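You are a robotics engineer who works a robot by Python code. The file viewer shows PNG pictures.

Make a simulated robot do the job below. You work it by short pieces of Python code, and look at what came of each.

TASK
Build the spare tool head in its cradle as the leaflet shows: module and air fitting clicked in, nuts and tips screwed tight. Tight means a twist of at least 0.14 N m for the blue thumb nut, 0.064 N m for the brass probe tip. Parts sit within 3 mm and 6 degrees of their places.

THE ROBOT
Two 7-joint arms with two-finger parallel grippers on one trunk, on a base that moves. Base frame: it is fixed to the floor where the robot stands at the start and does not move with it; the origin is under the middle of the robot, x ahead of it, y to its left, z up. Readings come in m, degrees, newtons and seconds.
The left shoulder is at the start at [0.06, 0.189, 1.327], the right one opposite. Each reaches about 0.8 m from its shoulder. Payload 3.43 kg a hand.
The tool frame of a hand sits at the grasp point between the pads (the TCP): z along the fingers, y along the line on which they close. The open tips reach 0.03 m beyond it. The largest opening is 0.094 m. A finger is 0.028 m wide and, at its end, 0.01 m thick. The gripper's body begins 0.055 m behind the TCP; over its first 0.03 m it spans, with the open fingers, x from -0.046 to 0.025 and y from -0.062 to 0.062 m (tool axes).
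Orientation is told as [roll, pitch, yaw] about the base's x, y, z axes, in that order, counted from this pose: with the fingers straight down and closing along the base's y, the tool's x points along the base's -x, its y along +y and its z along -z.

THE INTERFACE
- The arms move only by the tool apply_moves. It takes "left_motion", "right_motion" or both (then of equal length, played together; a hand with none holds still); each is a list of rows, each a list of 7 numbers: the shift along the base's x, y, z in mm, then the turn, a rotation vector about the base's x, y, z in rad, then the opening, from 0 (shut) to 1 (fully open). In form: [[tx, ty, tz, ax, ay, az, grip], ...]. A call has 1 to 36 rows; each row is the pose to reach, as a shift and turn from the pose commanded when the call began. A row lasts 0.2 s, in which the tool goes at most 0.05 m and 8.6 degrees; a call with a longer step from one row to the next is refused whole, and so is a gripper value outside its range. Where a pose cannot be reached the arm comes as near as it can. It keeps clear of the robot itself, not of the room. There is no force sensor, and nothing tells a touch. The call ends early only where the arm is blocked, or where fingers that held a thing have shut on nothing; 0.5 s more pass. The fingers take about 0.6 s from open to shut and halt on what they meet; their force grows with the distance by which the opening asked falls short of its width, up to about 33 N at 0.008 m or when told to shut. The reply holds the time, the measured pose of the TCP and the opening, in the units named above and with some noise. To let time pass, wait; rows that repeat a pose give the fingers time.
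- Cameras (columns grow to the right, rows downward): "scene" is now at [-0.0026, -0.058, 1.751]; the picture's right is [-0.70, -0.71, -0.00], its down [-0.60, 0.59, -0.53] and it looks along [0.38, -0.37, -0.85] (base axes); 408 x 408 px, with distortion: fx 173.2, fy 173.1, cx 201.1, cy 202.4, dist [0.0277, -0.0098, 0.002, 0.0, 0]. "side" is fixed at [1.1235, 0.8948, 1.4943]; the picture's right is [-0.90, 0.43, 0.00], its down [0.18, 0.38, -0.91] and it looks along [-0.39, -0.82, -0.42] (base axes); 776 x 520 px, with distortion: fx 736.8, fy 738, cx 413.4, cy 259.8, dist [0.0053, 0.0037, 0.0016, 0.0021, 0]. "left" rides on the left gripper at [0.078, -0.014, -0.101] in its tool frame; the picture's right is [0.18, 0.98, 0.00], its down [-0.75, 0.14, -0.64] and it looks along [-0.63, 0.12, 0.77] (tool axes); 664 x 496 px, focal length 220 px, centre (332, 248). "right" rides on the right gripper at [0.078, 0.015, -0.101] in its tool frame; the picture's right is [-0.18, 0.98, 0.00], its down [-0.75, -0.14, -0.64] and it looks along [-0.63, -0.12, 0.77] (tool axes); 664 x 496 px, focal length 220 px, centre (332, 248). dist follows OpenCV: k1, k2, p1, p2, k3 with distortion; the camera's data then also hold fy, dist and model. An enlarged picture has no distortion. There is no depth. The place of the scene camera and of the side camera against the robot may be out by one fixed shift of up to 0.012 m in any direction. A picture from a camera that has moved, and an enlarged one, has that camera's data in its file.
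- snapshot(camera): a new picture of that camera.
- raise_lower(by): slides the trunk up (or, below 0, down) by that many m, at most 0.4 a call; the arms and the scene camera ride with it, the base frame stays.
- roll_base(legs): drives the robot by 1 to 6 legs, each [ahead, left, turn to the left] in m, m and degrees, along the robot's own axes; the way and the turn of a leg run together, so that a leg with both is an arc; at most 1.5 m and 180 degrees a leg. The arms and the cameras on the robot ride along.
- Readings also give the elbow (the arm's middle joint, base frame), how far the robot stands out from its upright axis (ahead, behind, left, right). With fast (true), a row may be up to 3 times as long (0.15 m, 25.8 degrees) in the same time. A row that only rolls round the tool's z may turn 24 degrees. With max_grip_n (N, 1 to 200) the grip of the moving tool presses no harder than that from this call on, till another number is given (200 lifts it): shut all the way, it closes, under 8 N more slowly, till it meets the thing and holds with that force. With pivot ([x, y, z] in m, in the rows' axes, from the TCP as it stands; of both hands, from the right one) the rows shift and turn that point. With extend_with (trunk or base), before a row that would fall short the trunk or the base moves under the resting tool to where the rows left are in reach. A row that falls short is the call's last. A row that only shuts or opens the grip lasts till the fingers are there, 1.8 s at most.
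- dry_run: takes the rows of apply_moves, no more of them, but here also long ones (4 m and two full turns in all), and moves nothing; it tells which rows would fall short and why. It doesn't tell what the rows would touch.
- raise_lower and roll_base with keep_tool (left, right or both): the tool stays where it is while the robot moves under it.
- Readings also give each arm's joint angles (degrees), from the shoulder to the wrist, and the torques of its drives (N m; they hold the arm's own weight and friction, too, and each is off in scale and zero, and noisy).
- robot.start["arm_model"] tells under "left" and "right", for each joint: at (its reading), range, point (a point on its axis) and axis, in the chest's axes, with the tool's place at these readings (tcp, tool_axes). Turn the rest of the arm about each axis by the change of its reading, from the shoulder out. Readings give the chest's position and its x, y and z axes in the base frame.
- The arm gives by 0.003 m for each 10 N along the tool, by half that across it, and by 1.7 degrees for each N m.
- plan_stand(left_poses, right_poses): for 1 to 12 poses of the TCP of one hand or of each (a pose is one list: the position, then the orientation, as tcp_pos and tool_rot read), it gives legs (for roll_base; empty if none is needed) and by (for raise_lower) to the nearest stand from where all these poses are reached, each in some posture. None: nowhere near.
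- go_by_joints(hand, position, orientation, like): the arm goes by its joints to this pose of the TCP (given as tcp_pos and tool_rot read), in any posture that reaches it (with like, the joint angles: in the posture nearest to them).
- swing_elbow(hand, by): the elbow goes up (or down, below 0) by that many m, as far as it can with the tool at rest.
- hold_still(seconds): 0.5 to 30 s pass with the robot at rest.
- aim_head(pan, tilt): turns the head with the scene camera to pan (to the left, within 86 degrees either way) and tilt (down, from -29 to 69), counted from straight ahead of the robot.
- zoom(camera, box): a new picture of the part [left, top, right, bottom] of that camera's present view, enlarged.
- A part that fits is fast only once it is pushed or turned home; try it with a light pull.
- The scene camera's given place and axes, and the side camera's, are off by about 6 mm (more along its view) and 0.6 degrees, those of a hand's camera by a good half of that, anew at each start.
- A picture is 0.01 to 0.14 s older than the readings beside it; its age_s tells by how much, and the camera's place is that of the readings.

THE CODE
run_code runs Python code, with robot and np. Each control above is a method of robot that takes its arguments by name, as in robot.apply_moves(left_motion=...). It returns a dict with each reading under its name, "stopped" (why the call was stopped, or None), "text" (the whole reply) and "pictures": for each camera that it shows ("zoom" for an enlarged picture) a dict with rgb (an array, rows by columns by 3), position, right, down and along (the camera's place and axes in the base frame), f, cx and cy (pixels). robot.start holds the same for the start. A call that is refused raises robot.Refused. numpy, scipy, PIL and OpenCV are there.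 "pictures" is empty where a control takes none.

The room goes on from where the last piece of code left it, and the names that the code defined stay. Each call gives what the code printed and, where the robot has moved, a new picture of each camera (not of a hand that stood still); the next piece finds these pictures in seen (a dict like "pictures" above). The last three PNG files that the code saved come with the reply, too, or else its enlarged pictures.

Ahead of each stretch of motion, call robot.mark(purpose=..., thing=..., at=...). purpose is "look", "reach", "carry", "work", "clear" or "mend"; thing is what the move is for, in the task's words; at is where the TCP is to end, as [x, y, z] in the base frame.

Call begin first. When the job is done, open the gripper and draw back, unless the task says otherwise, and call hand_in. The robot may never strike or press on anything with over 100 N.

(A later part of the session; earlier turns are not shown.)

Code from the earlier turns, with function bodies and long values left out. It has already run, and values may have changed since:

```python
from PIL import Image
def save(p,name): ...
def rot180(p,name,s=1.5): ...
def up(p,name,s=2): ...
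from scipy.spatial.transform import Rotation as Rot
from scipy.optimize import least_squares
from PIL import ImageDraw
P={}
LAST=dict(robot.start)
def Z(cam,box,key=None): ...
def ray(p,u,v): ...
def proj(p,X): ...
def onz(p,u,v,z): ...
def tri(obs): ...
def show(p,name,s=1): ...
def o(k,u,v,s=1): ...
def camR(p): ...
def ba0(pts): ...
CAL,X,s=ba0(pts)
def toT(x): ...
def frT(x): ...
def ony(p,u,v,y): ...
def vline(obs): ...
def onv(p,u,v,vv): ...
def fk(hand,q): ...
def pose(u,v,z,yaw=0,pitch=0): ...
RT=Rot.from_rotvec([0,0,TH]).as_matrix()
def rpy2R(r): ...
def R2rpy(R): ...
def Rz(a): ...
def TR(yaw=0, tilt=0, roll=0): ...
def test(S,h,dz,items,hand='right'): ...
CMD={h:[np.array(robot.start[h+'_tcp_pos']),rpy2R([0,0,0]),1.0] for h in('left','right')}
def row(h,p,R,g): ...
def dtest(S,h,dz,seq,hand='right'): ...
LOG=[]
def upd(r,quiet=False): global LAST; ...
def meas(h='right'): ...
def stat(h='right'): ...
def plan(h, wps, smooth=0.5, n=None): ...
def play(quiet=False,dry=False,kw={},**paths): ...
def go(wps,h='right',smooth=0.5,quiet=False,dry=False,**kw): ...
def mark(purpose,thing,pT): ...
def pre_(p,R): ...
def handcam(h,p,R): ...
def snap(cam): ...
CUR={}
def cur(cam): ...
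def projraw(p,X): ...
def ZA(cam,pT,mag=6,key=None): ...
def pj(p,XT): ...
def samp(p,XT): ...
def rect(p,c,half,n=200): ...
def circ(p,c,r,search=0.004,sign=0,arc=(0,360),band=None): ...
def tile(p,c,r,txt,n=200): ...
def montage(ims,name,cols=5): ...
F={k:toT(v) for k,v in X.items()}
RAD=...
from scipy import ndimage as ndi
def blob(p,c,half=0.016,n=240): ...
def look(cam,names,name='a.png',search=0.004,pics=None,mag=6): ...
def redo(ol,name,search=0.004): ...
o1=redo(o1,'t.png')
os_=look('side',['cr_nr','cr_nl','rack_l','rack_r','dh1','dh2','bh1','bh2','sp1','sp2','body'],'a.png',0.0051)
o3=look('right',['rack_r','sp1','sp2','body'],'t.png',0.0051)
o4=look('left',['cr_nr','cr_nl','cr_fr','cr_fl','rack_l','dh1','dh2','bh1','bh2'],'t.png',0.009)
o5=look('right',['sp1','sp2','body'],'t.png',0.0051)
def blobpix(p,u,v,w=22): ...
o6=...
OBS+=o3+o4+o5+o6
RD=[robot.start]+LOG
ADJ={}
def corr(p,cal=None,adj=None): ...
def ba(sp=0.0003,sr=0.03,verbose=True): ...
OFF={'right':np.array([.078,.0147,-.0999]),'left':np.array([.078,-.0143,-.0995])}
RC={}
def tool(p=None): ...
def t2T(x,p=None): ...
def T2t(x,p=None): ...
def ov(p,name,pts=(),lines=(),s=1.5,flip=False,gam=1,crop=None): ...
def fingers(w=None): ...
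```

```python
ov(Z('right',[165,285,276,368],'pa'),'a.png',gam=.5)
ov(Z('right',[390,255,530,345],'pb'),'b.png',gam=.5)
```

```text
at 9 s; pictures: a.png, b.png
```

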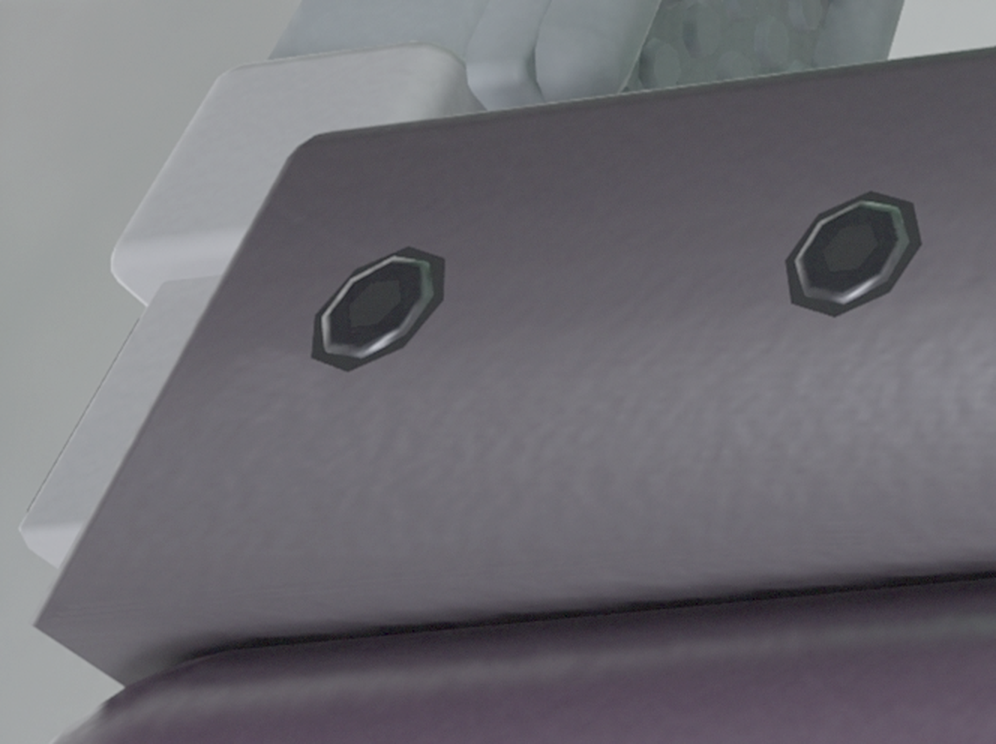

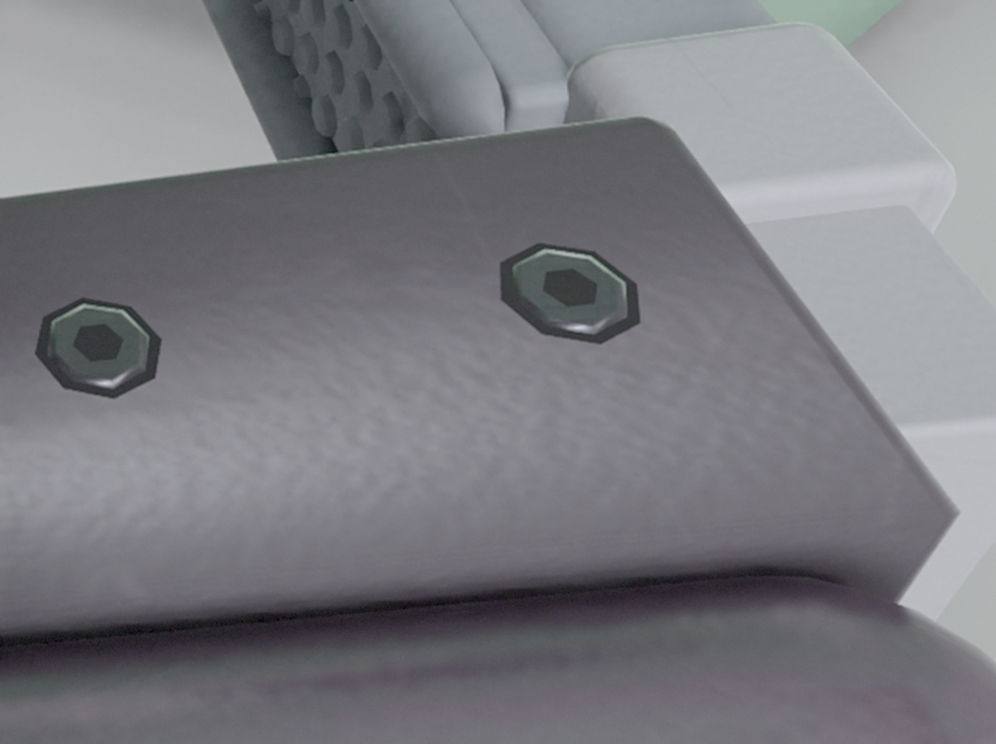

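```python
GM=np.array([.0138,.0478,.030,.021,-.064,.027,.05,.021,.0595,-.08])
def gpts(g):
    a,b,c,xs,zs,y1,y2,xp,yp,zp=g
    return np.array([[a,b,c],[-a,b,c],[a,-b,c],[-a,-b,c],[xs,y2,zs],[xs,y1,zs],[xs,-y1,zs],[xs,-y2,zs],[xp,yp,zp],[xp,-yp,zp]])
for k in('pa','pb'): P[k]['step']=3
def uvs(u,v,s=1.5): return np.array([u+.5,v+.5])/s
GO=[(0,P['fa'],uvs(444,72)),(1,P['fa'],uvs(432,413)),(2,P['fb'],uvs(461,94)),(3,P['fb'],uvs(584,376)),(4,P['pb'],uvs(568.3,291.5)),(5,P['pb'],uvs(97.9,346)),(6,P['pa'],uvs(853.2,251.5)),(7,P['pa'],uvs(381,304.4)),(8,P['pb'],uvs(959,513)),(9,P['pa'],uvs(35,627))]
GS=[(i,P['fs'],uvs(*uv),P['fa']) for i,uv in {2:(754,569),3:(689,548),4:(526,258),5:(581,249),6:(712,230),7:(765,222),8:(502,215),9:(786,178)}.items()]
def dirc(p,uv):
    d=np.array([(uv[0]-p['cx'])/p['f'],(uv[1]-p['cy'])/p.get('fy',p['f']),1]);return d/np.linalg.norm(d)
def ba(sp=0.0005,sr=0.05,verbose=True):
    global GM
    names=sorted({n for n,_,_ in OBS if sum(m==n for m,_,_ in OBS)>1}); cams=['side','left','right']
    views=sorted({(p['cam'],p['step']) for _,p,_ in OBS if p['cam'] in('left','right')}|{('right',g[3]['step']) for g in GS}); ob=[x for x in OBS if x[0] in names]
    nv=len(views); ip=np.array([names.index(n) for n,_,_ in ob]);ic=np.array([cams.index(p['cam']) for _,p,_ in ob])
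    iv=np.array([views.index((p['cam'],p['step'])) if p['cam']!='side' else nv for _,p,_ in ob])
    Rm=np.array([camR(p) for _,p,_ in ob]);Pm=np.array([p['position'] for _,p,_ in ob]);Dm=np.array([dirc(p,uv) for _,p,uv in ob])
    sg=np.where(ic==0,1.0e-4,3e-4)
    gi=[g[0] for g in GO];gd=np.array([dirc(g[1],g[2]) for g in GO])
    si=[g[0] for g in GS];sd_=np.array([dirc(g[1],g[2]) for g in GS]);sv=[views.index(('right',g[3]['step'])) for g in GS];sR=np.array([camR(g[3]) for g in GS]);sP=np.array([g[3]['position'] for g in GS]);Rs=camR(P['fs']);Ps=P['fs']['position']
    def parts(x): return x[:18].reshape(3,6),np.r_[x[18:18+6*nv],np.zeros(6)].reshape(-1,6),x[18+6*nv:-10].reshape(-1,3),x[-10:]
    def un(d): return d/np.linalg.norm(d,axis=1)[:,None]
    def err(x):
        C,A,Q,g=parts(x);c=C[ic]+A[iv]; d=np.einsum('nji,nj->ni',Rm,Q[ip]-Pm)-c[:,:3]; d=Rot.from_rotvec(-c[:,3:]).apply(d); L=np.linalg.norm(d,axis=1)
        xc=(gpts(g)-OFF['right'])@RC['right']
        e2=np.cross(un(Rot.from_rotvec(-C[2,3:]).apply(xc[gi]-C[2,:3])),gd)
        W=sP+np.einsum('nij,nj->ni',sR,A[sv,:3]+Rot.from_rotvec(A[sv,3:]).apply(xc[si]))
        e3=np.cross(un(Rot.from_rotvec(-C[0,3:]).apply((W-Ps)@Rs-C[0,:3])),sd_)
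        return np.cross(d/L[:,None],Dm),L,e2,e3
    def res(x):
        C,A,Q,g=parts(x);e,L,e2,e3=err(x)
        return np.r_[(e/sg[:,None]).ravel(),e2.ravel()/6e-4,e3.ravel()/1.5e-4,(g[:3]-[.0138,.0478,.030])/[.0004,.0004,.0002],(C/np.array([[.009]*3+[.0105]*3]+2*[[.0035]*3+[.006]*3])).ravel(),(A[:-1]/np.array([sp]*3+[np.radians(sr)]*3)).ravel()]
    x0=np.r_[np.concatenate([CAL[c] for c in cams]),np.zeros(6*nv),np.concatenate([frT(F[n]) for n in names]),GM]
    s=least_squares(res,x0,loss='soft_l1',f_scale=2,x_scale=1e-3); C,A,Q,GM=parts(s.x); sd=parts(np.sqrt(np.diag(np.linalg.inv(s.jac.T@s.jac))))
    for i,c in enumerate(cams): CAL[c]=C[i]; print(c,(C[i,:3]*1000).round(2),np.degrees(C[i,3:]).round(3),'sd',(sd[0][i,:3]*1000).round(2))
    ADJ.clear(); ADJ.update({v:A[i] for i,v in enumerate(views)})
    e,L,e2,e3=err(s.x); em=np.linalg.norm(e,axis=1)*L*1000; print('cost',round(s.cost,1),'n',len(ob),'rms mm',np.sqrt((em**2).mean()).round(3),[(ob[i][0],ob[i][1]['cam'],ob[i][1]['step'],float(round(em[i],2))) for i in np.argsort(-em)[:4]])
    print('GM',(GM*1000).round(2),(np.linalg.norm(e2,axis=1)*150).round(2),(np.linalg.norm(e3,axis=1)*1700).round(2))
    for i,n in enumerate(names):
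        F[n]=toT(Q[i])
        if verbose is True or (verbose and n in verbose): print('  ',n,(F[n]*1000).round(2),(sd[2][i]*1000).round(2))
    for v in (views if verbose is True else views[-2:]):
        R=[camR(p) for _,p,_ in OBS if (p['cam'],p['step'])==v]
        if R: print('  ',v,toT(R[0]@ADJ[v][:3]*1000).round(2),toT(R[0]@np.degrees(ADJ[v][3:])).round(3))
def tool(p=None):
    p=p or cur('right'); a=ADJ.get((p['cam'],p.get('step')),np.zeros(6)); Rc=camR(p); R=Rc@Rot.from_rotvec(a[3:]).as_matrix()@RC[p['cam']].T
    return toT(p['position']+Rc@a[:3]-R@OFF[p['cam']]),RT.T@R
def snap(cam):
    p=robot.snapshot(camera=cam)['pictures'][cam]; p['cam']=cam; p['step']=len(LOG); return p
CUR.clear()
ba(0.00005,0.005,False);ba()
```

```text
side [3.42 2.35 2.49] [-0.023  0.04  -0.147] sd [1.36 1.68 1.15]
left [ 2.49  5.99 -1.19] [ 0.543 -0.181 -0.011] sd [0.44 0.61 0.26]
right [-3.97  1.71 -3.95] [-0.547  0.114  0.316] sd [0.07 0.18 0.34]
cost 157.6 n 56 rms mm 0.233 [('rack_l', 'side', 1, 0.5), ('sp1', 'right', 1, 0.49), ('sp2', 'right', 1, 0.41), ('cr_nl', 'left', 1, 0.4)]
GM [ 14.1   48.42  30.09  25.31 -65.11  21.86  39.81  24.82  47.59 -75.45] [0.12 0.31 0.13 0.42 0.08 0.1  0.12 0.14 0.11 0.08] [0.11 0.57 0.28 0.13 0.45 0.48 0.96 0.92]
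   ('right', 2) [ 0.03  0.03 -0.  ] [ 0.002 -0.002  0.   ]
   ('right', 3) [-1.06 -0.34 -0.08] [-0.002  0.01  -0.   ]
side [3.94 6.49 6.81] [ 0.113  0.032 -0.198] sd [1.86 2.18 2.05]
left [ 1.25  3.66 -1.36] [ 0.368 -0.108  0.018] sd [0.73 1.15 0.68]
right [-3.81  1.94 -2.31] [-0.431  0.078  0.277] sd [0.11 0.23 0.44]
cost 42.0 n 56 rms mm 0.06 [('sp2', 'right', 0, 0.15), ('rack_l', 'left', 1, 0.1), ('cr_nr', 'left', 1, 0.1), ('rack_r', 'right', 2, 0.1)]
GM [ 13.86  47.92  30.03  24.67 -64.26  21.65  39.43  24.12  47.19 -74.47] [0.08 0.48 0.13 0.24 0.04 0.07 0.08 0.1  0.14 0.12] [0.34 0.4  0.24 0.06 0.14 0.07 1.09 0.49]
   bh1 [ 412.05 -311.85  873.07] [0.36 0.41 0.51]
   bh2 [ 412.23 -249.74  873.09] [0.36 0.43 0.53]
   body [ 495.98 -519.88  878.14] [0.42 0.44 0.55]
   cr_fl [548.58  34.94 860.82] [0.55 0.67 0.81]
   cr_fr [ 548.28 -125.41  860.61] [0.46 0.58 0.68]
   cr_nl [418.45  35.21 860.82] [0.45 0.63 0.83]
   cr_nr [ 418.08 -125.13  860.63] [0.39 0.56 0.66]
   dh1 [ 532.52 -321.64  873.16] [0.4  0.43 0.52]
   dh2 [ 507.09 -264.92  873.21] [0.39 0.42 0.53]
   rack_l [ 673.37 -169.87  864.57] [0.51 0.49 0.61]
   rack_r [ 672.92 -522.82  864.34] [0.53 0.55 0.62]
   sp1 [ 653.12 -346.27  901.64] [0.48 0.45 0.55]
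   sp2 [ 653.07 -396.41  901.56] [0.48 0.45 0.55]
   ('left', 0) [-0.04  0.34  0.4 ] [-0.001 -0.022 -0.027]
   ('left', 1) [-0.31  0.26 -0.31] [ 0.03   0.007 -0.026]
   ('left', 2) [-0.17 -0.34 -0.02] [-0.04   0.033  0.038]
   ('left', 3) [ 0.53 -0.2   0.06] [ 0.017 -0.015  0.01 ]
   ('right', 0) [ 0.26 -0.06  0.09] [-0.006 -0.043  0.009]
   ('right', 1) [0.32 0.02 0.5 ] [-0.021 -0.064 -0.015]
   ('right', 2) [ 0.22  0.06 -0.43] [ 0.017  0.    -0.019]
   ('right', 3) [-1.02 -0.18 -0.26] [0.002 0.08  0.01 ]
at 9 s; pictures: none, as the robot has not moved
```

```python
def triT(*obs):
    x,e=tri([(corr(P[k] if isinstance(k,str) else k),*uvs(u,v,s)) for k,u,v,s in obs]); x=toT(x); print((x*1000).round(2),e); return x
def zT(k,u,v,z,s=1.5): return toT(onz(corr(P[k] if isinstance(k,str) else k),*uvs(u,v,s),z))
sN=triT(('r3_body',339,444,1.5),('D0',471,67,1.4)); sF=triT(('r3_body',664,509,1.5),('D0',294,79,1.4))
pN=triT(('r3_body',526,50,1.5),('D0',450,333,1.4)); pF=triT(('r3_body',604,68,1.5),('D0',404,336,1.4))
print('mid',(sN+sF)/2*1000,np.degrees(np.arctan2(*(sF-sN)[1::-1])),np.linalg.norm(sF-sN),'pins',(pN+pF)/2-F['body'])
for z in(.879,.881,.883):
    print(z,circ(P['r3_body'],[*F['body'][:2],z],.0465,.002,1,(190,350)),circ(P['D0'],[*F['body'][:2],z],.0465,.006,1,(200,340)))
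tN=triT(('r3_body',158,291,1.5),('D0',597,251,1.4)); tF=zT('r3_body',836,437,tN[2]); print(tF,np.degrees(np.arctan2(*(tF-tN)[1::-1])))
C0=np.mean([F[k] for k in('cr_nr','cr_nl','cr_fr','cr_fl')],0); print('C0',C0)
def circle(c,r,n=60): 
    a=np.linspace(0,2*np.pi,n,endpoint=False); return np.array(c)+r*np.c_[np.cos(a),np.sin(a),0*a]
# fork tops
for a,b in((( 474,401),(721,446)),((577,396),(690,416)),((348,131),(326,476)),((445,127),(285,454))): triT(('D2',*a,1.4),('l3_cr',*b,1.5))
ov(P['l2_cr'],'a.png',[C0],[circle([*C0[:2],.867],r) for r in(.045,.051)],flip=True)
ov(P['l3_cr'],'b.png',[C0],[circle([*C0[:2],.867],r) for r in(.045,.051)]+[circle([*C0[:2],.859],.045)],flip=True)
ov(ZA('side',F['body'],8,'s3_body'),'c.png',[sN,sF],[circle([*F['body'][:2],.881],.0465),circle([*F['body'][:2],.849],.0445)],gam=.6)
```

```text
[ 465.02 -523.83  945.45] [0.1, 0.1]
[ 526.55 -515.51  945.63] [0.33, 0.33]
[ 480.46 -462.62  872.39] [0.05, 0.05]
[ 496.35 -460.28  872.76] [0.01, 0.01]
mid [ 495.7867 -519.6728  945.5437] 7.698908493758605 0.062088299250568024 pins [-0.0076  0.0584 -0.0056]
0.879 (array([ 0.4963, -0.5206,  0.879 ]), np.float64(0.04682684362116712), 0.035758834016168944) (array([ 0.4936, -0.5295,  0.879 ]), np.float64(0.044461479454694856), 0.20386610550397755)
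0.881 (array([ 0.4961, -0.52  ,  0.881 ]), np.float64(0.046560249969746226), 0.03348393105560843) (array([ 0.4957, -0.5221,  0.881 ]), np.float64(0.046264066892621705), 0.20893906253816388)
0.883 (array([ 0.4959, -0.5194,  0.883 ]), np.float64(0.04624447289208503), 0.03358338512764528) (array([ 0.4966, -0.5164,  0.883 ]), np.float64(0.04611413488808549), 0.19857908288508155)
[ 418.28 -529.82  875.95] [0.26, 0.26]
[ 0.5742 -0.5093  0.8759] 7.495275777187414
C0 [ 0.4833 -0.0451  0.8607]
[494.56  22.61 895.45] [0.98, 0.98]
[473.36  22.27 895.05] [1.22, 1.22]
[ 494.47 -114.03  895.14] [0.79, 0.79]
[ 472.92 -113.8   895.12] [0.87, 0.87]
at 9 s; pictures: a.png, b.png, c.png
```

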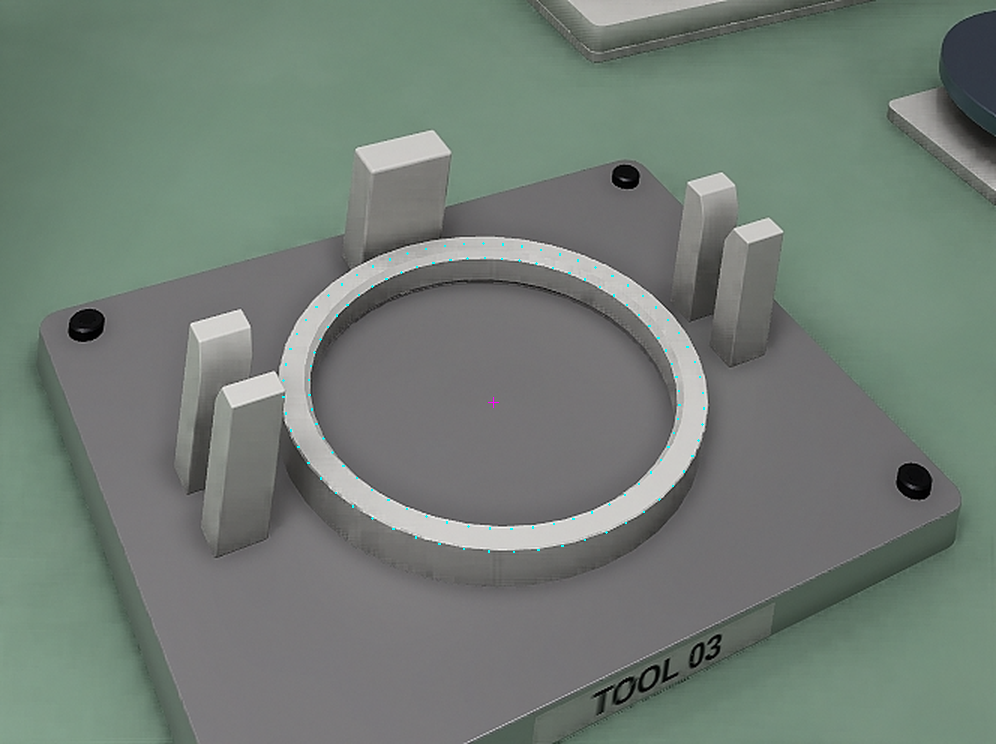

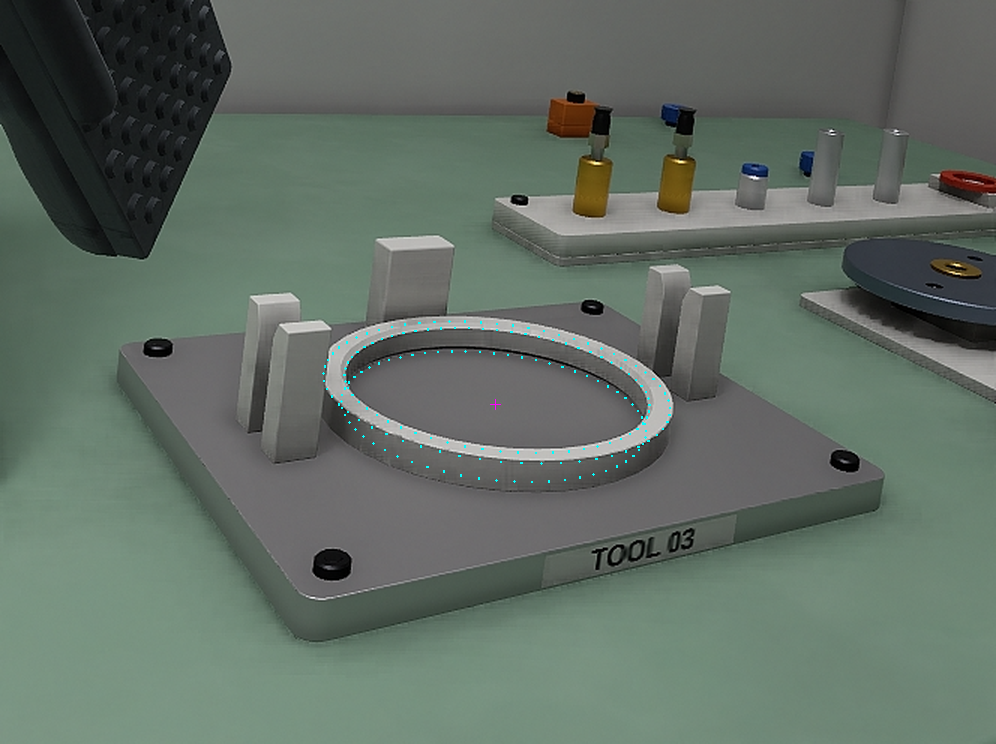

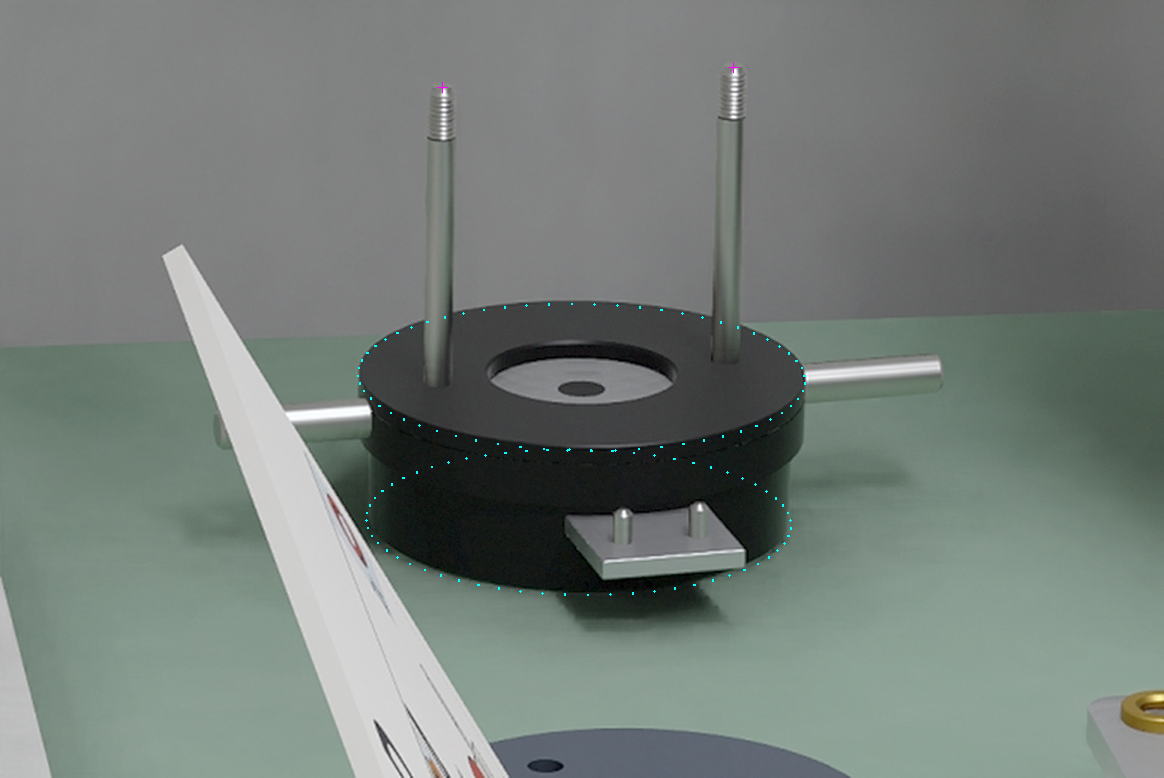

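```python
def tool0(cam='right'):
    p=cur(cam); R=camR(p)@RC[cam].T; return toT(p['position']-R@OFF[cam]),R
def stat(h='right'):
    p,R=meas(h); e=np.degrees(toT(Rot.from_matrix(R@CMD[h][1].T).as_rotvec())); c=toT(CMD[h][0]); p2,R2=tool0(h); e2=np.degrees(toT(Rot.from_matrix(R2@CMD[h][1].T).as_rotvec()))
    print('t',LAST['time_s'],'cmd',(c*1000).round(1),'read-cmd',((p-c)*1000).round(1),e.round(1),'cam-cmd',((p2-c)*1000).round(2),e2.round(2),'w',LAST[h+'_grip_width'],'\n   q',LAST[h+'_joint angles'],'tau',LAST[h+'_joint torques'],'chest z',LAST['chest position'][2])
t,R=tool0(); CMD['right']=[frT(t),R,1.0]
BP=np.array([.4959,-.5197,.925])
mark('reach','tool head body',BP)
go([(BP+[0,0,.075],TR(-82.4),1,.15),(BP,None,1,.10)])
p=ZA('right',BP+[0,0,-.02],2.2,'r4'); ov(p,'a.png',[sN,sF,F['body'],t2T([0,0,.047])],gam=.7)
ov(ZA('side',BP+[0,0,-.02],6,'s4'),'b.png',fingers(),gam=.7)
o7=look('right',['body'],'c.png')
```

```text
t 11.9 cmd [ 495.9 -519.7  925. ] read-cmd [-3.1 -1.4  0.5] [ 0.2  0.3 -0. ] cam-cmd [-2.77 -1.15  1.34] [0.2  0.3  0.05] w 0.0938 
   q [63.7, 9.7, 47.1, 123.1, 2.1, 0.4, 54.4] tau [0.09, -7.34, -9.24, -0.77, 0.02, 0.03, -0.06] chest z 1.186
right body [-0.81 -0.62] r4.95 e0.02;
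at 12 s; pictures: scene, right, side, a.png, b.png, c.png
```

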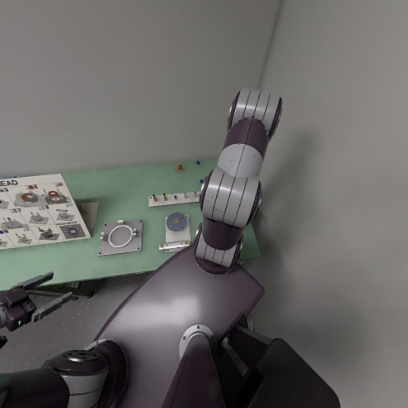

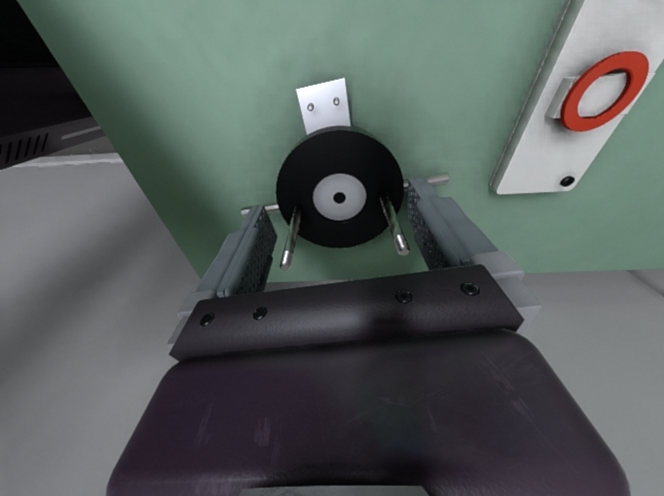

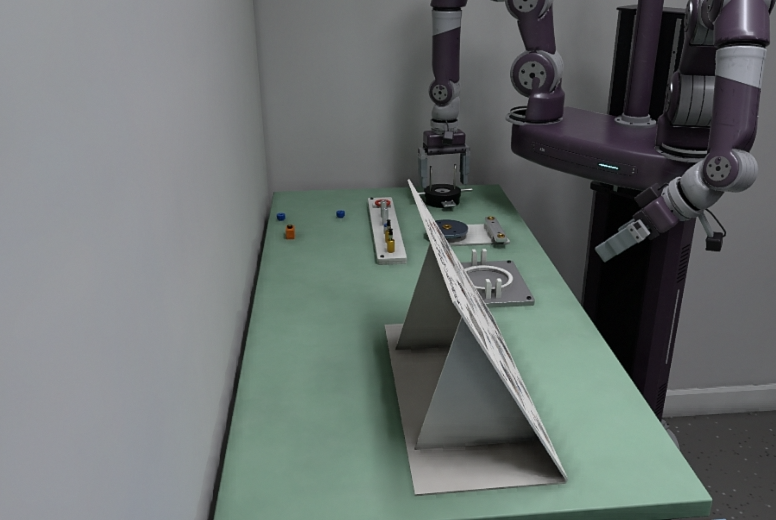

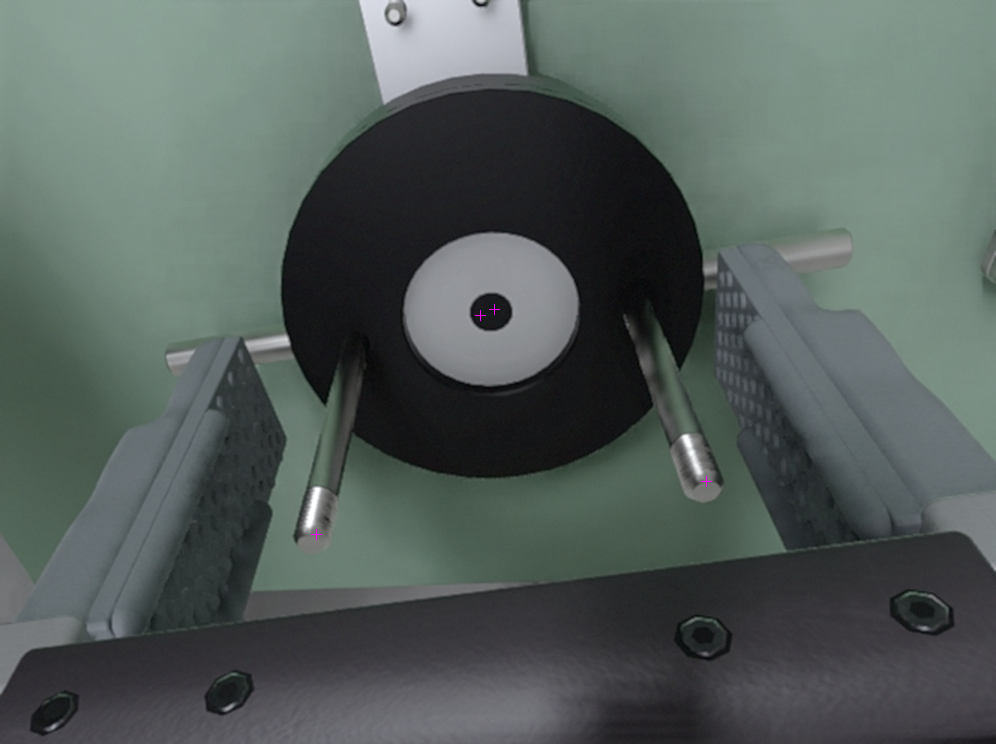

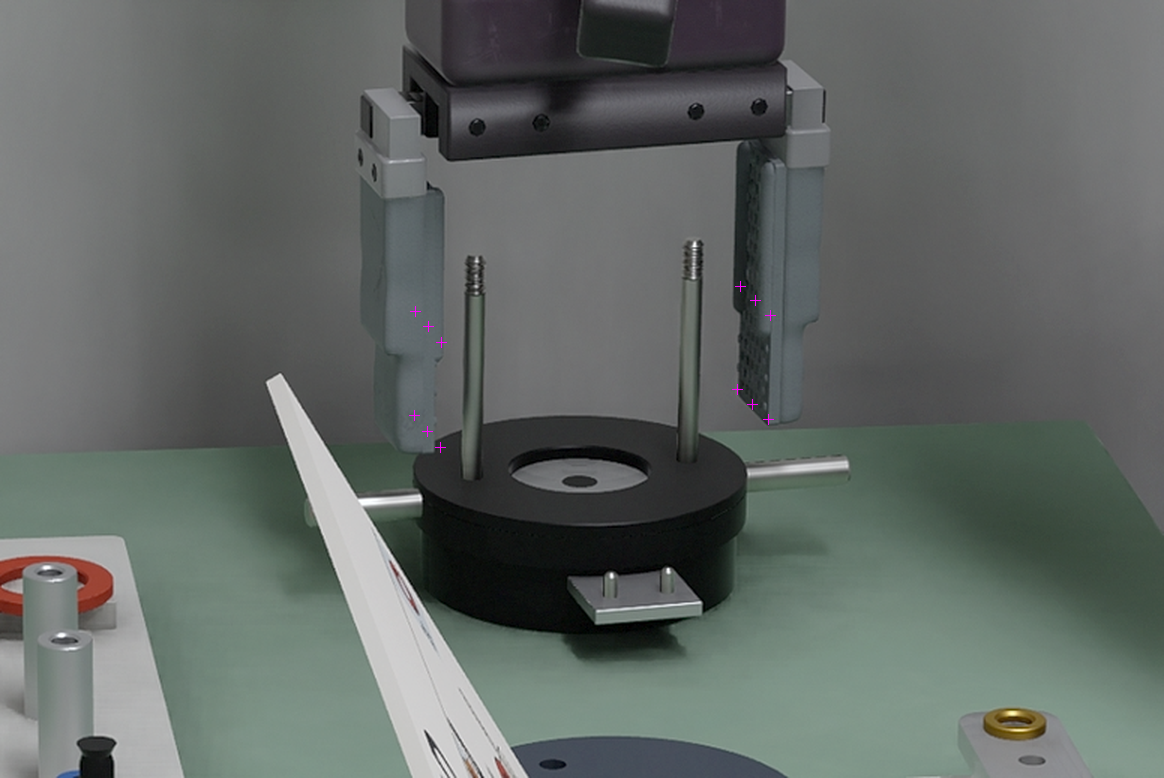

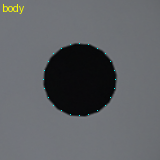

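```python
F.update(sN=sN,sF=sF)
OBS+=o7+[('sN',P['r4'],uvs(313,541)),('sF',P['r4'],uvs(705,489)),('sN',P['r3_body'],uvs(339,444)),('sF',P['r3_body'],uvs(664,509)),('sN',P['s3_body'],uvs(733,67)),('sF',P['s3_body'],uvs(442,88))]
OBS+=look('right',['rack_r'],'t.png')
GS+=[(i,P['s4'],uvs(*uv),P['r4']) for i,uv in {0:(434,451),2:(771,424),4:(477,127),5:(541,122),6:(696,111),7:(759,106)}.items()]
ZA('right',F['ring'],4,'r4_ring')
ba(verbose=['body','sN','sF','cr_nr'])
print('body in tool',T2t(F['body'])*1000,T2t(F['sN'])*1000,T2t(F['sF'])*1000)
def cT(): return toT(CMD['right'][0])
d=(F['body']-tool()[0])*[1,1,0]; print(d)
go([(cT()+d,None,.78),(None,None,0.55)],smooth=.3,max_grip_n=30)
p=ZA('right',BP+[0,0,-.02],2.2,'r5'); ov(p,'a.png',[F['sN'],F['sF'],F['body'],t2T([0,0,.047])],gam=.7)
```

```text
right rack_r [ 0.63 -0.31] r5.02 e0.00; 
side [3.58 6.6  8.14] [ 0.132  0.056 -0.215] sd [1.76 2.11 1.91]
left [ 1.13  3.97 -1.15] [ 0.389 -0.124  0.011] sd [0.73 1.12 0.68]
right [-3.85  1.81 -2.08] [-0.455  0.102  0.277] sd [0.1  0.22 0.35]
cost 65.2 n 64 rms mm 0.1 [('sF', 'side', 3, 0.4), ('sN', 'side', 3, 0.36), ('body', 'right', 3, 0.3), ('sF', 'right', 3, 0.18)]
GM [ 13.86  47.88  30.05  24.66 -64.05  21.63  39.4   24.14  47.13 -74.28] [0.09 0.45 0.17 0.25 0.05 0.08 0.1  0.1  0.14 0.12] [0.48 0.57 0.21 0.02 0.07 0.07 1.1  0.37 0.29 0.58 0.29 0.28 0.28 0.31]
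   body [ 495.71 -519.72  878.63] [0.34 0.38 0.47]
   cr_nr [ 417.97 -125.26  861.04] [0.36 0.53 0.6 ]
   sF [ 526.26 -515.36  946.33] [0.35 0.4  0.47]
   sN [ 465.05 -523.93  945.59] [0.35 0.36 0.46]
   ('right', 3) [-1.12 -0.15  0.12] [0.002 0.097 0.061]
   ('right', 4) [ 0.41  0.15 -0.91] [-0.026 -0.03  -0.028]
body in tool [ 0.5561  2.4748 46.8275] [  0.7059 -28.7533 -19.9985] [  1.0782  33.0483 -21.0048]
[ 0.0022  0.001  -0.    ]
t 13.0 cmd [ 498.1 -518.7  925. ] read-cmd [-3.9 -1.6  1. ] [ 0.1  0.2 -0. ] cam-cmd [-3.73 -1.6  -0.16] [ 0.12  0.14 -0.11] w 0.0676 
   q [63.3, 9.8, 47.1, 122.9, 2.4, 0.4, 54.6] tau [-0.56, -7.34, -10.31, -0.92, -0.06, -0.32, 0.03] chest z 1.1859
at 13 s; pictures: scene, right, side, t.png, a.png
```

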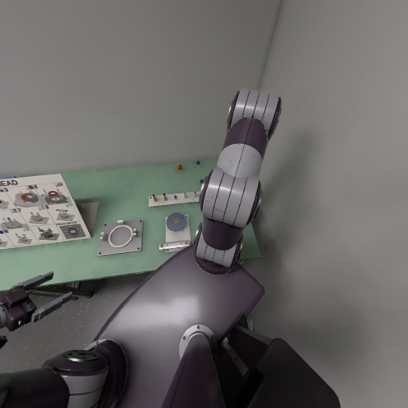

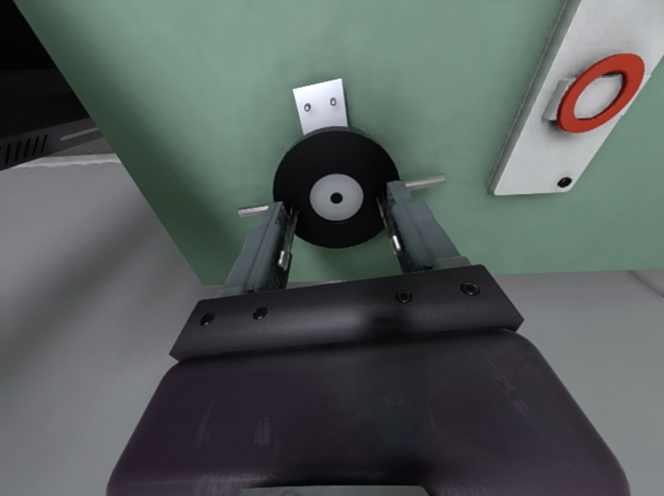

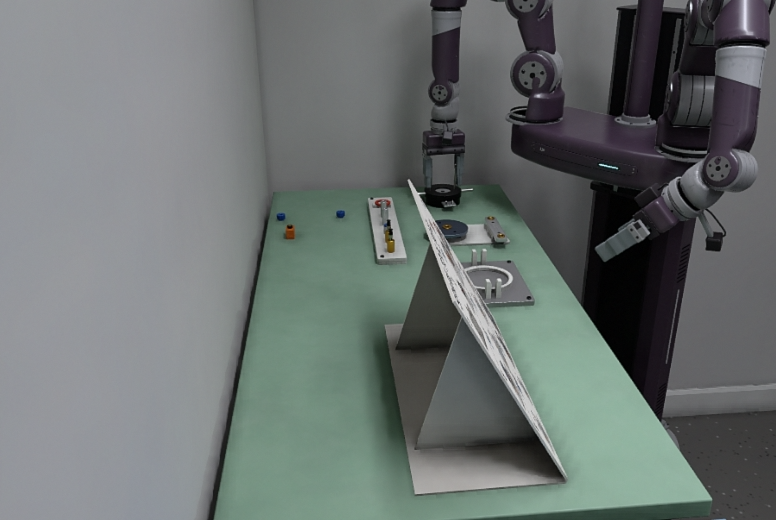

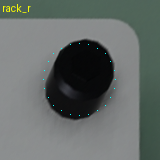

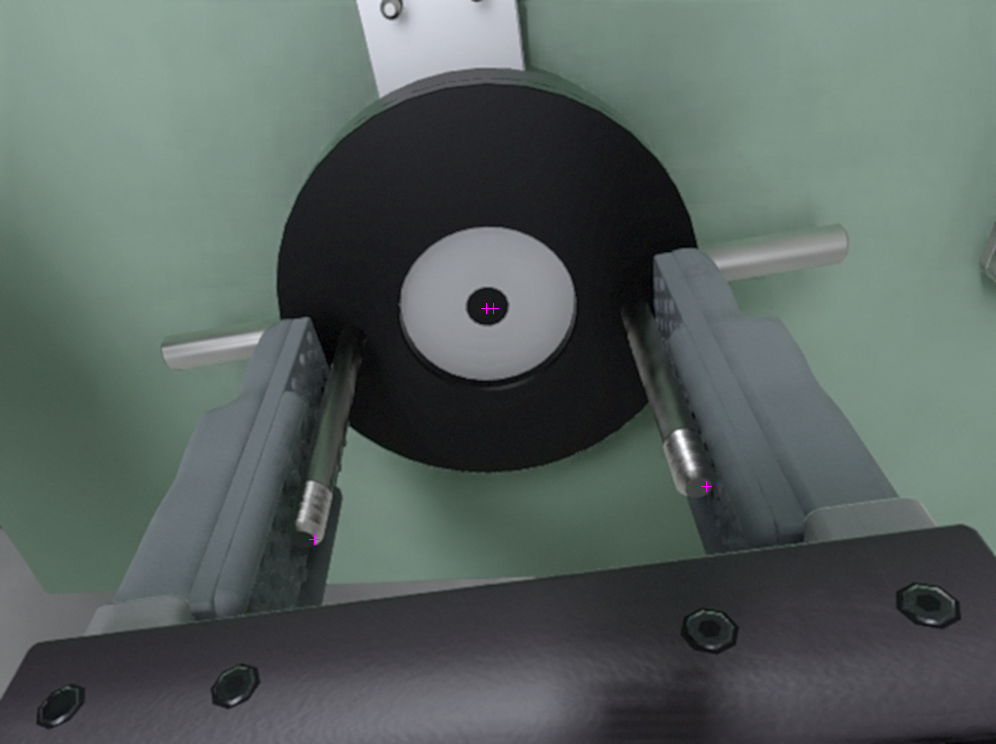

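```python
CMD['right'][0]=CMD['right'][0]+frT([-.003,-.0013,0])
C0=np.mean([F[k] for k in('cr_nr','cr_nl','cr_fr','cr_fl')],0)
def at(xy,z): return np.array([xy[0],xy[1],z])
mark('carry','tool head body',at(C0,.935))
go([(cT()+[0,0,.075],None,None,.12),(at(C0,1.0),TR(0),None,.22),(at(C0,.953),None,None,.08)])
o8=look('right',['cr_nr','cr_nl'],'t.png',0.0051)
ov(ZA('left',at(C0,.895),4,'l6'),'a.png',[t2T([0,0,.047])],flip=True,gam=.7)
ov(ZA('side',at(C0,.895),6,'s6'),'b.png',[t2T([0,0,.047])],gam=.7)
```

```text
time_s: 16.9
left_tcp_pos: [0.2875, -0.0041, 1.0002]
left_tool_rot: [-0.2, -45.1, -60.7]
left_grip_width: 0.094
left_joint angles: [35.4, 17.4, 42.8, 99.7, 50.6, 56.0, -157.9]
left_joint torques: [-0.71, -11.03, -5.84, -3.77, 0.14, 1.19, 0.03]
left_elbow: [0.1425, 0.02, 1.3868]
right_tcp_pos: [0.4424, -0.1979, 0.9727]
right_tool_rot: [-0.2, -0.1, -19.0]
right_grip_width: 0.0515
right_joint angles: [-27.0, 33.1, 23.3, 88.0, -0.1, 35.6, 65.0]
right_joint torques: [-0.53, -13.21, -13.19, -3.23, 0.04, -0.08, 0.02]
right_elbow: [0.3119, -0.3325, 1.3787]
right joints allow a turn about the tool's z of: [100.0, -230.0]
trunk travel left (down, up): [-0.759, 0.231]
robot x, y, heading: [0.0293, -0.3431, 18.8]
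stands out: [0.493, 0.23, 0.433, 0.276]
chest position: [0.0294, -0.3404, 1.1871]
chest axes: [[0.9464, 0.3229, -0.0018], [-0.3229, 0.9464, -0.0011], [0.0014, 0.0016, 1.0]]
head pan, tilt: [-44.4, 57.7]
stopped in row 18 (right hand): the held thing left the tool; the commanded pose is now the measured one
STOPPED stopped in row 18 (right hand): the held thing left the tool; the commanded pose is now the measured one
t 16.9 cmd [483.2 -45.3 953. ] read-cmd [-0.5  2.  19.7] [-0.2 -0.1 -0. ] cam-cmd [-0.45  2.57 21.71] [-0.16  0.03 -0.13] w 0.0515 
   q [-27.0, 33.1, 23.3, 88.0, -0.1, 35.6, 65.0] tau [-0.53, -13.21, -13.19, -3.23, 0.04, -0.08, 0.02] chest z 1.1871
right cr_nr [ 0.16 -1.02] r4.50 e0.00; cr_nl [ 0.04 -0.26] r4.37 e0.00;
at 17 s; pictures: scene, right, side, t.png, a.png, b.png
```

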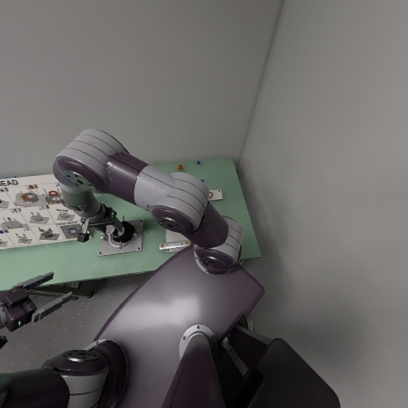

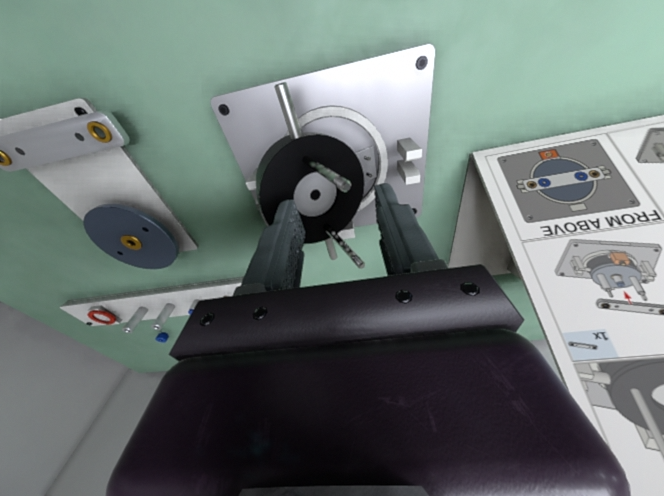

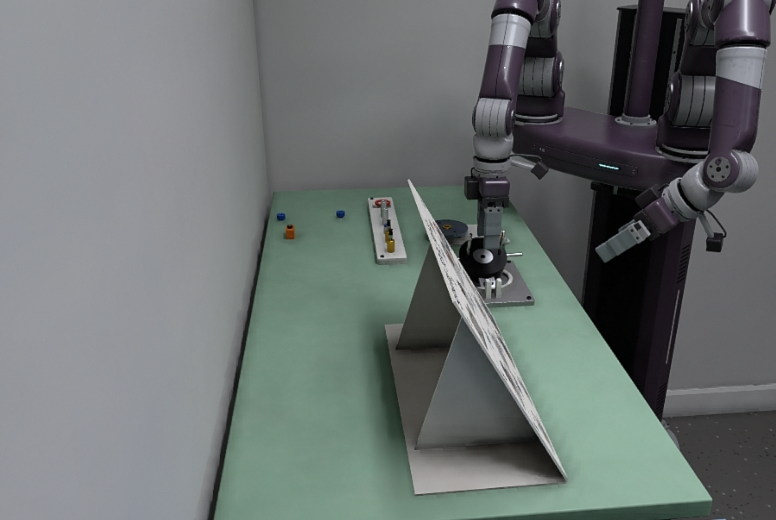

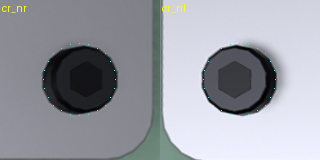

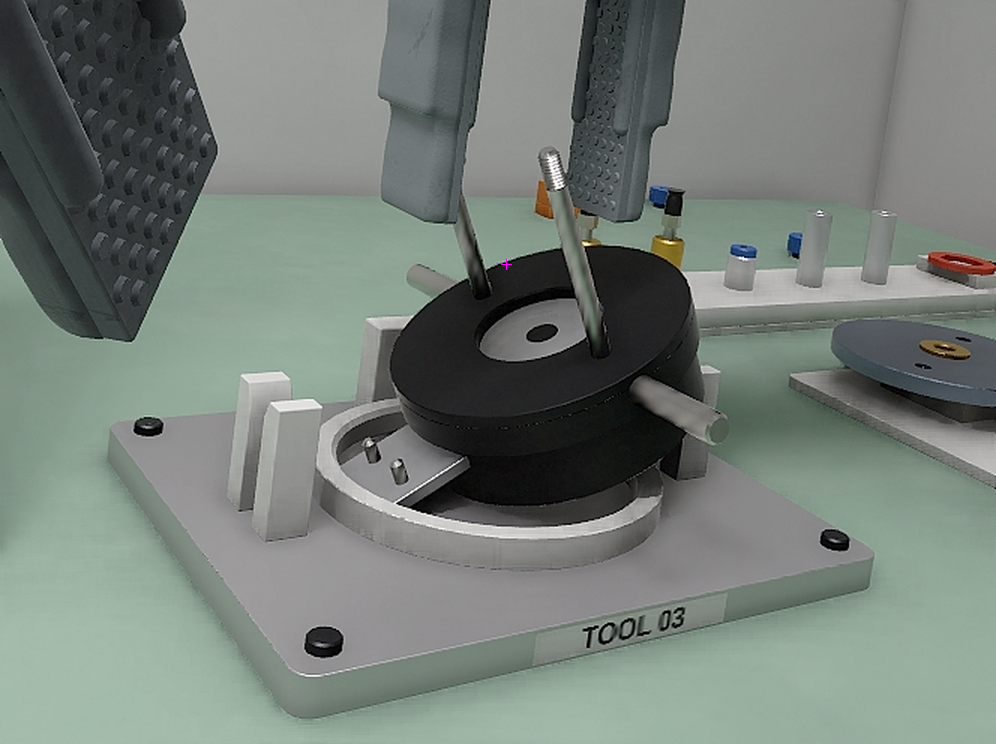

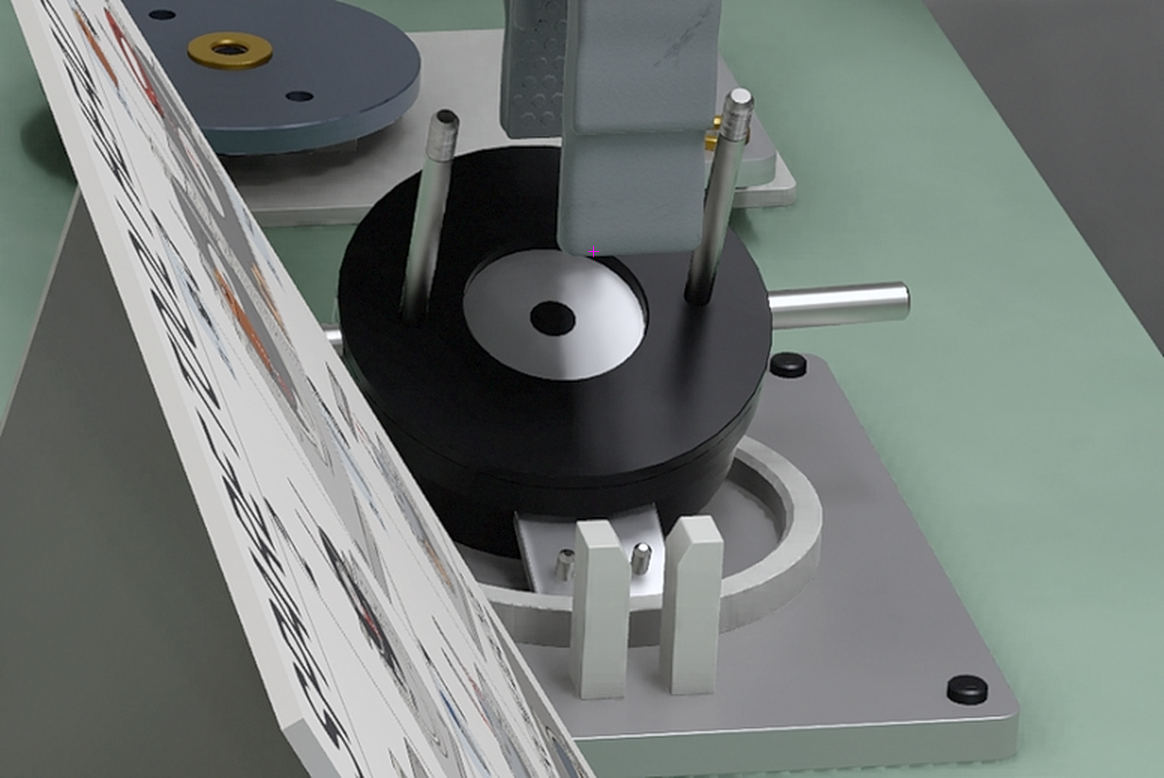

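```python
def resync(g):
    t,R=tool0(); t2,R2=meas(); CMD['right']=[frT((t+t2)/2),Rot.from_matrix([R,R2]).mean().as_matrix(),g]
resync(0.55)
OBS+=o8+look('right',['dh1','dh2','bh1','bh2'],'t.png')
ba(verbose=['cr_nr','cr_nl','dh1','dh2','bh1','bh2'])
def fixleft(names=('cr_nl','cr_nr','cr_fl')):
    # re-register the left camera on the cradle screws (shift only)
    ADJ.pop(('left',len(LOG)),None); p=ZA('left',at(C0,.87),4); ob=[(n,blobpix(p,*pj(p,F[n]),24 if n=='cr_nl' else 17)) for n in names]
    def res(x): return np.r_[np.concatenate([proj(corr(p,adj={('left',p['step']):x}),frT(F[n]))-uv for n,uv in ob])/.3,x[:3]/.0007,x[3:]/.001]
    s=least_squares(res,np.zeros(6),x_scale=1e-3); ADJ[('left',p['step'])]=s.x; print('left fix',(s.x*1000).round(2),'cost',round(s.cost,1))
fixleft()
a=triT(('l6',995-547,743-150,1.5),('s6',741,96,1.5)); hc=triT(('l6',995-542,743-332,1.5),('s6',552,318,1.5)); tn=triT(('l6',995-717,743-431,1.5),('s6',907,300,1.5)); pn=triT(('l6',995-396,743-461,1.5),('s6',643,547,1.5))
BM=np.array([[0,-.031,.096],[0,0,.0288],[0,-.0785,.0265],[-.059,-.008,.023]])
W=np.array([a,hc,tn,pn]); Rb,rs=Rot.align_vectors(W-W.mean(0),BM-BM.mean(0)); Rb=Rb.as_matrix(); tb=W.mean(0)-Rb@BM.mean(0); print(rs,Rb,tb,np.degrees(np.arccos(Rb[2,2])))
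def bodyl(t,R): return [circle([0,0,.032],.0465)@R.T+t,circle([0,0,0],.044)@R.T+t,np.linspace([0,-.031,.032],[0,-.031,.096],12)@R.T+t,np.linspace([0,.031,.032],[0,.031,.096],12)@R.T+t,np.linspace([0,-.0785,.0265],[0,.0785,.0265],30)@R.T+t]
ov(ZA('right',hc,2.6,'r6'),'a.png',[],bodyl(tb,Rb),gam=.7)
dc=(F['dh1']+F['dh2'])/2; p=ZA('right',dc,5,'r6_disc'); print('disc',dc,circ(p,dc,.0465,.001,0,(200,350)),np.linalg.norm(F['dh1']-F['dh2']))
p=[x[1] for x in o1 if x[0]=='disc'][0]; print(circ(p,dc,.0465,.001,0,(-100,70)))
ov(P['r6_disc'],'b.png',[],[circle(dc,.0465)])
```

```text
right dh1 [ 1.   -2.01] r3.34 e0.03; dh2 [ 0.83 -1.69] r3.41 e0.01; bh1 [ 0.26 -1.76] r3.45 e0.01; bh2 [ 0.21 -1.49] r3.44 e0.01; 
side [3.81 5.78 8.63] [ 0.111  0.049 -0.213] sd [1.58 1.66 1.68]
left [ 0.8   4.14 -1.08] [ 0.392 -0.109  0.017] sd [0.57 0.73 0.65]
right [-3.83  1.81 -1.96] [-0.442  0.099  0.287] sd [0.09 0.21 0.33]
cost 67.5 n 70 rms mm 0.097 [('sF', 'side', 3, 0.4), ('sN', 'side', 3, 0.37), ('body', 'right', 3, 0.29), ('sF', 'right', 3, 0.18)]
GM [ 13.85  47.86  30.08  24.64 -63.98  21.62  39.36  24.12  47.08 -74.2 ] [0.08 0.46 0.17 0.25 0.06 0.09 0.1  0.12 0.12 0.11] [0.49 0.56 0.19 0.03 0.06 0.09 1.12 0.35 0.3  0.58 0.3  0.28 0.27 0.29]
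   bh1 [ 411.94 -311.9   873.67] [0.28 0.32 0.4 ]
   bh2 [ 412.11 -249.88  873.71] [0.28 0.33 0.42]
   cr_nl [418.35  34.75 861.46] [0.35 0.42 0.52]
   cr_nr [ 417.97 -125.51  861.25] [0.29 0.36 0.47]
   dh1 [ 532.28 -321.69  873.78] [0.3  0.34 0.41]
   dh2 [ 506.9  -265.05  873.84] [0.29 0.33 0.41]
   ('right', 4) [ 0.43  0.19 -0.75] [-0.025 -0.031 -0.028]
   ('right', 6) [-0.01  0.22 -0.63] [ 0.025  0.02  -0.022]
left fix [ 0.46  0.22  0.06  0.3   0.38 -0.75] cost 1.3
[455.7  -32.77 966.4 ] [0.12, 0.12]
[486.89 -61.23 905.06] [0.18, 0.18]
[408.69 -64.16 903.92] [0.17, 0.17]
[476.41 -10.85 874.57] [0.01, 0.01]
0.0007810241892295352 [[ 0.0335  0.9994 -0.001 ]
 [-0.9007  0.0306  0.4333]
 [ 0.4331 -0.0136  0.9012]] [ 0.4868 -0.0735  0.8792] 25.67838721689174
disc [ 0.5196 -0.2934  0.8738] (array([ 0.5195, -0.2928,  0.8738]), np.float64(0.04688466164012937), 0.040087517162425146) 0.06207085276126835
(array([ 0.5193, -0.2932,  0.8738]), np.float64(0.04695730804250388), 0.027895935987266862)
at 17 s; pictures: t.png, a.png, b.png
```

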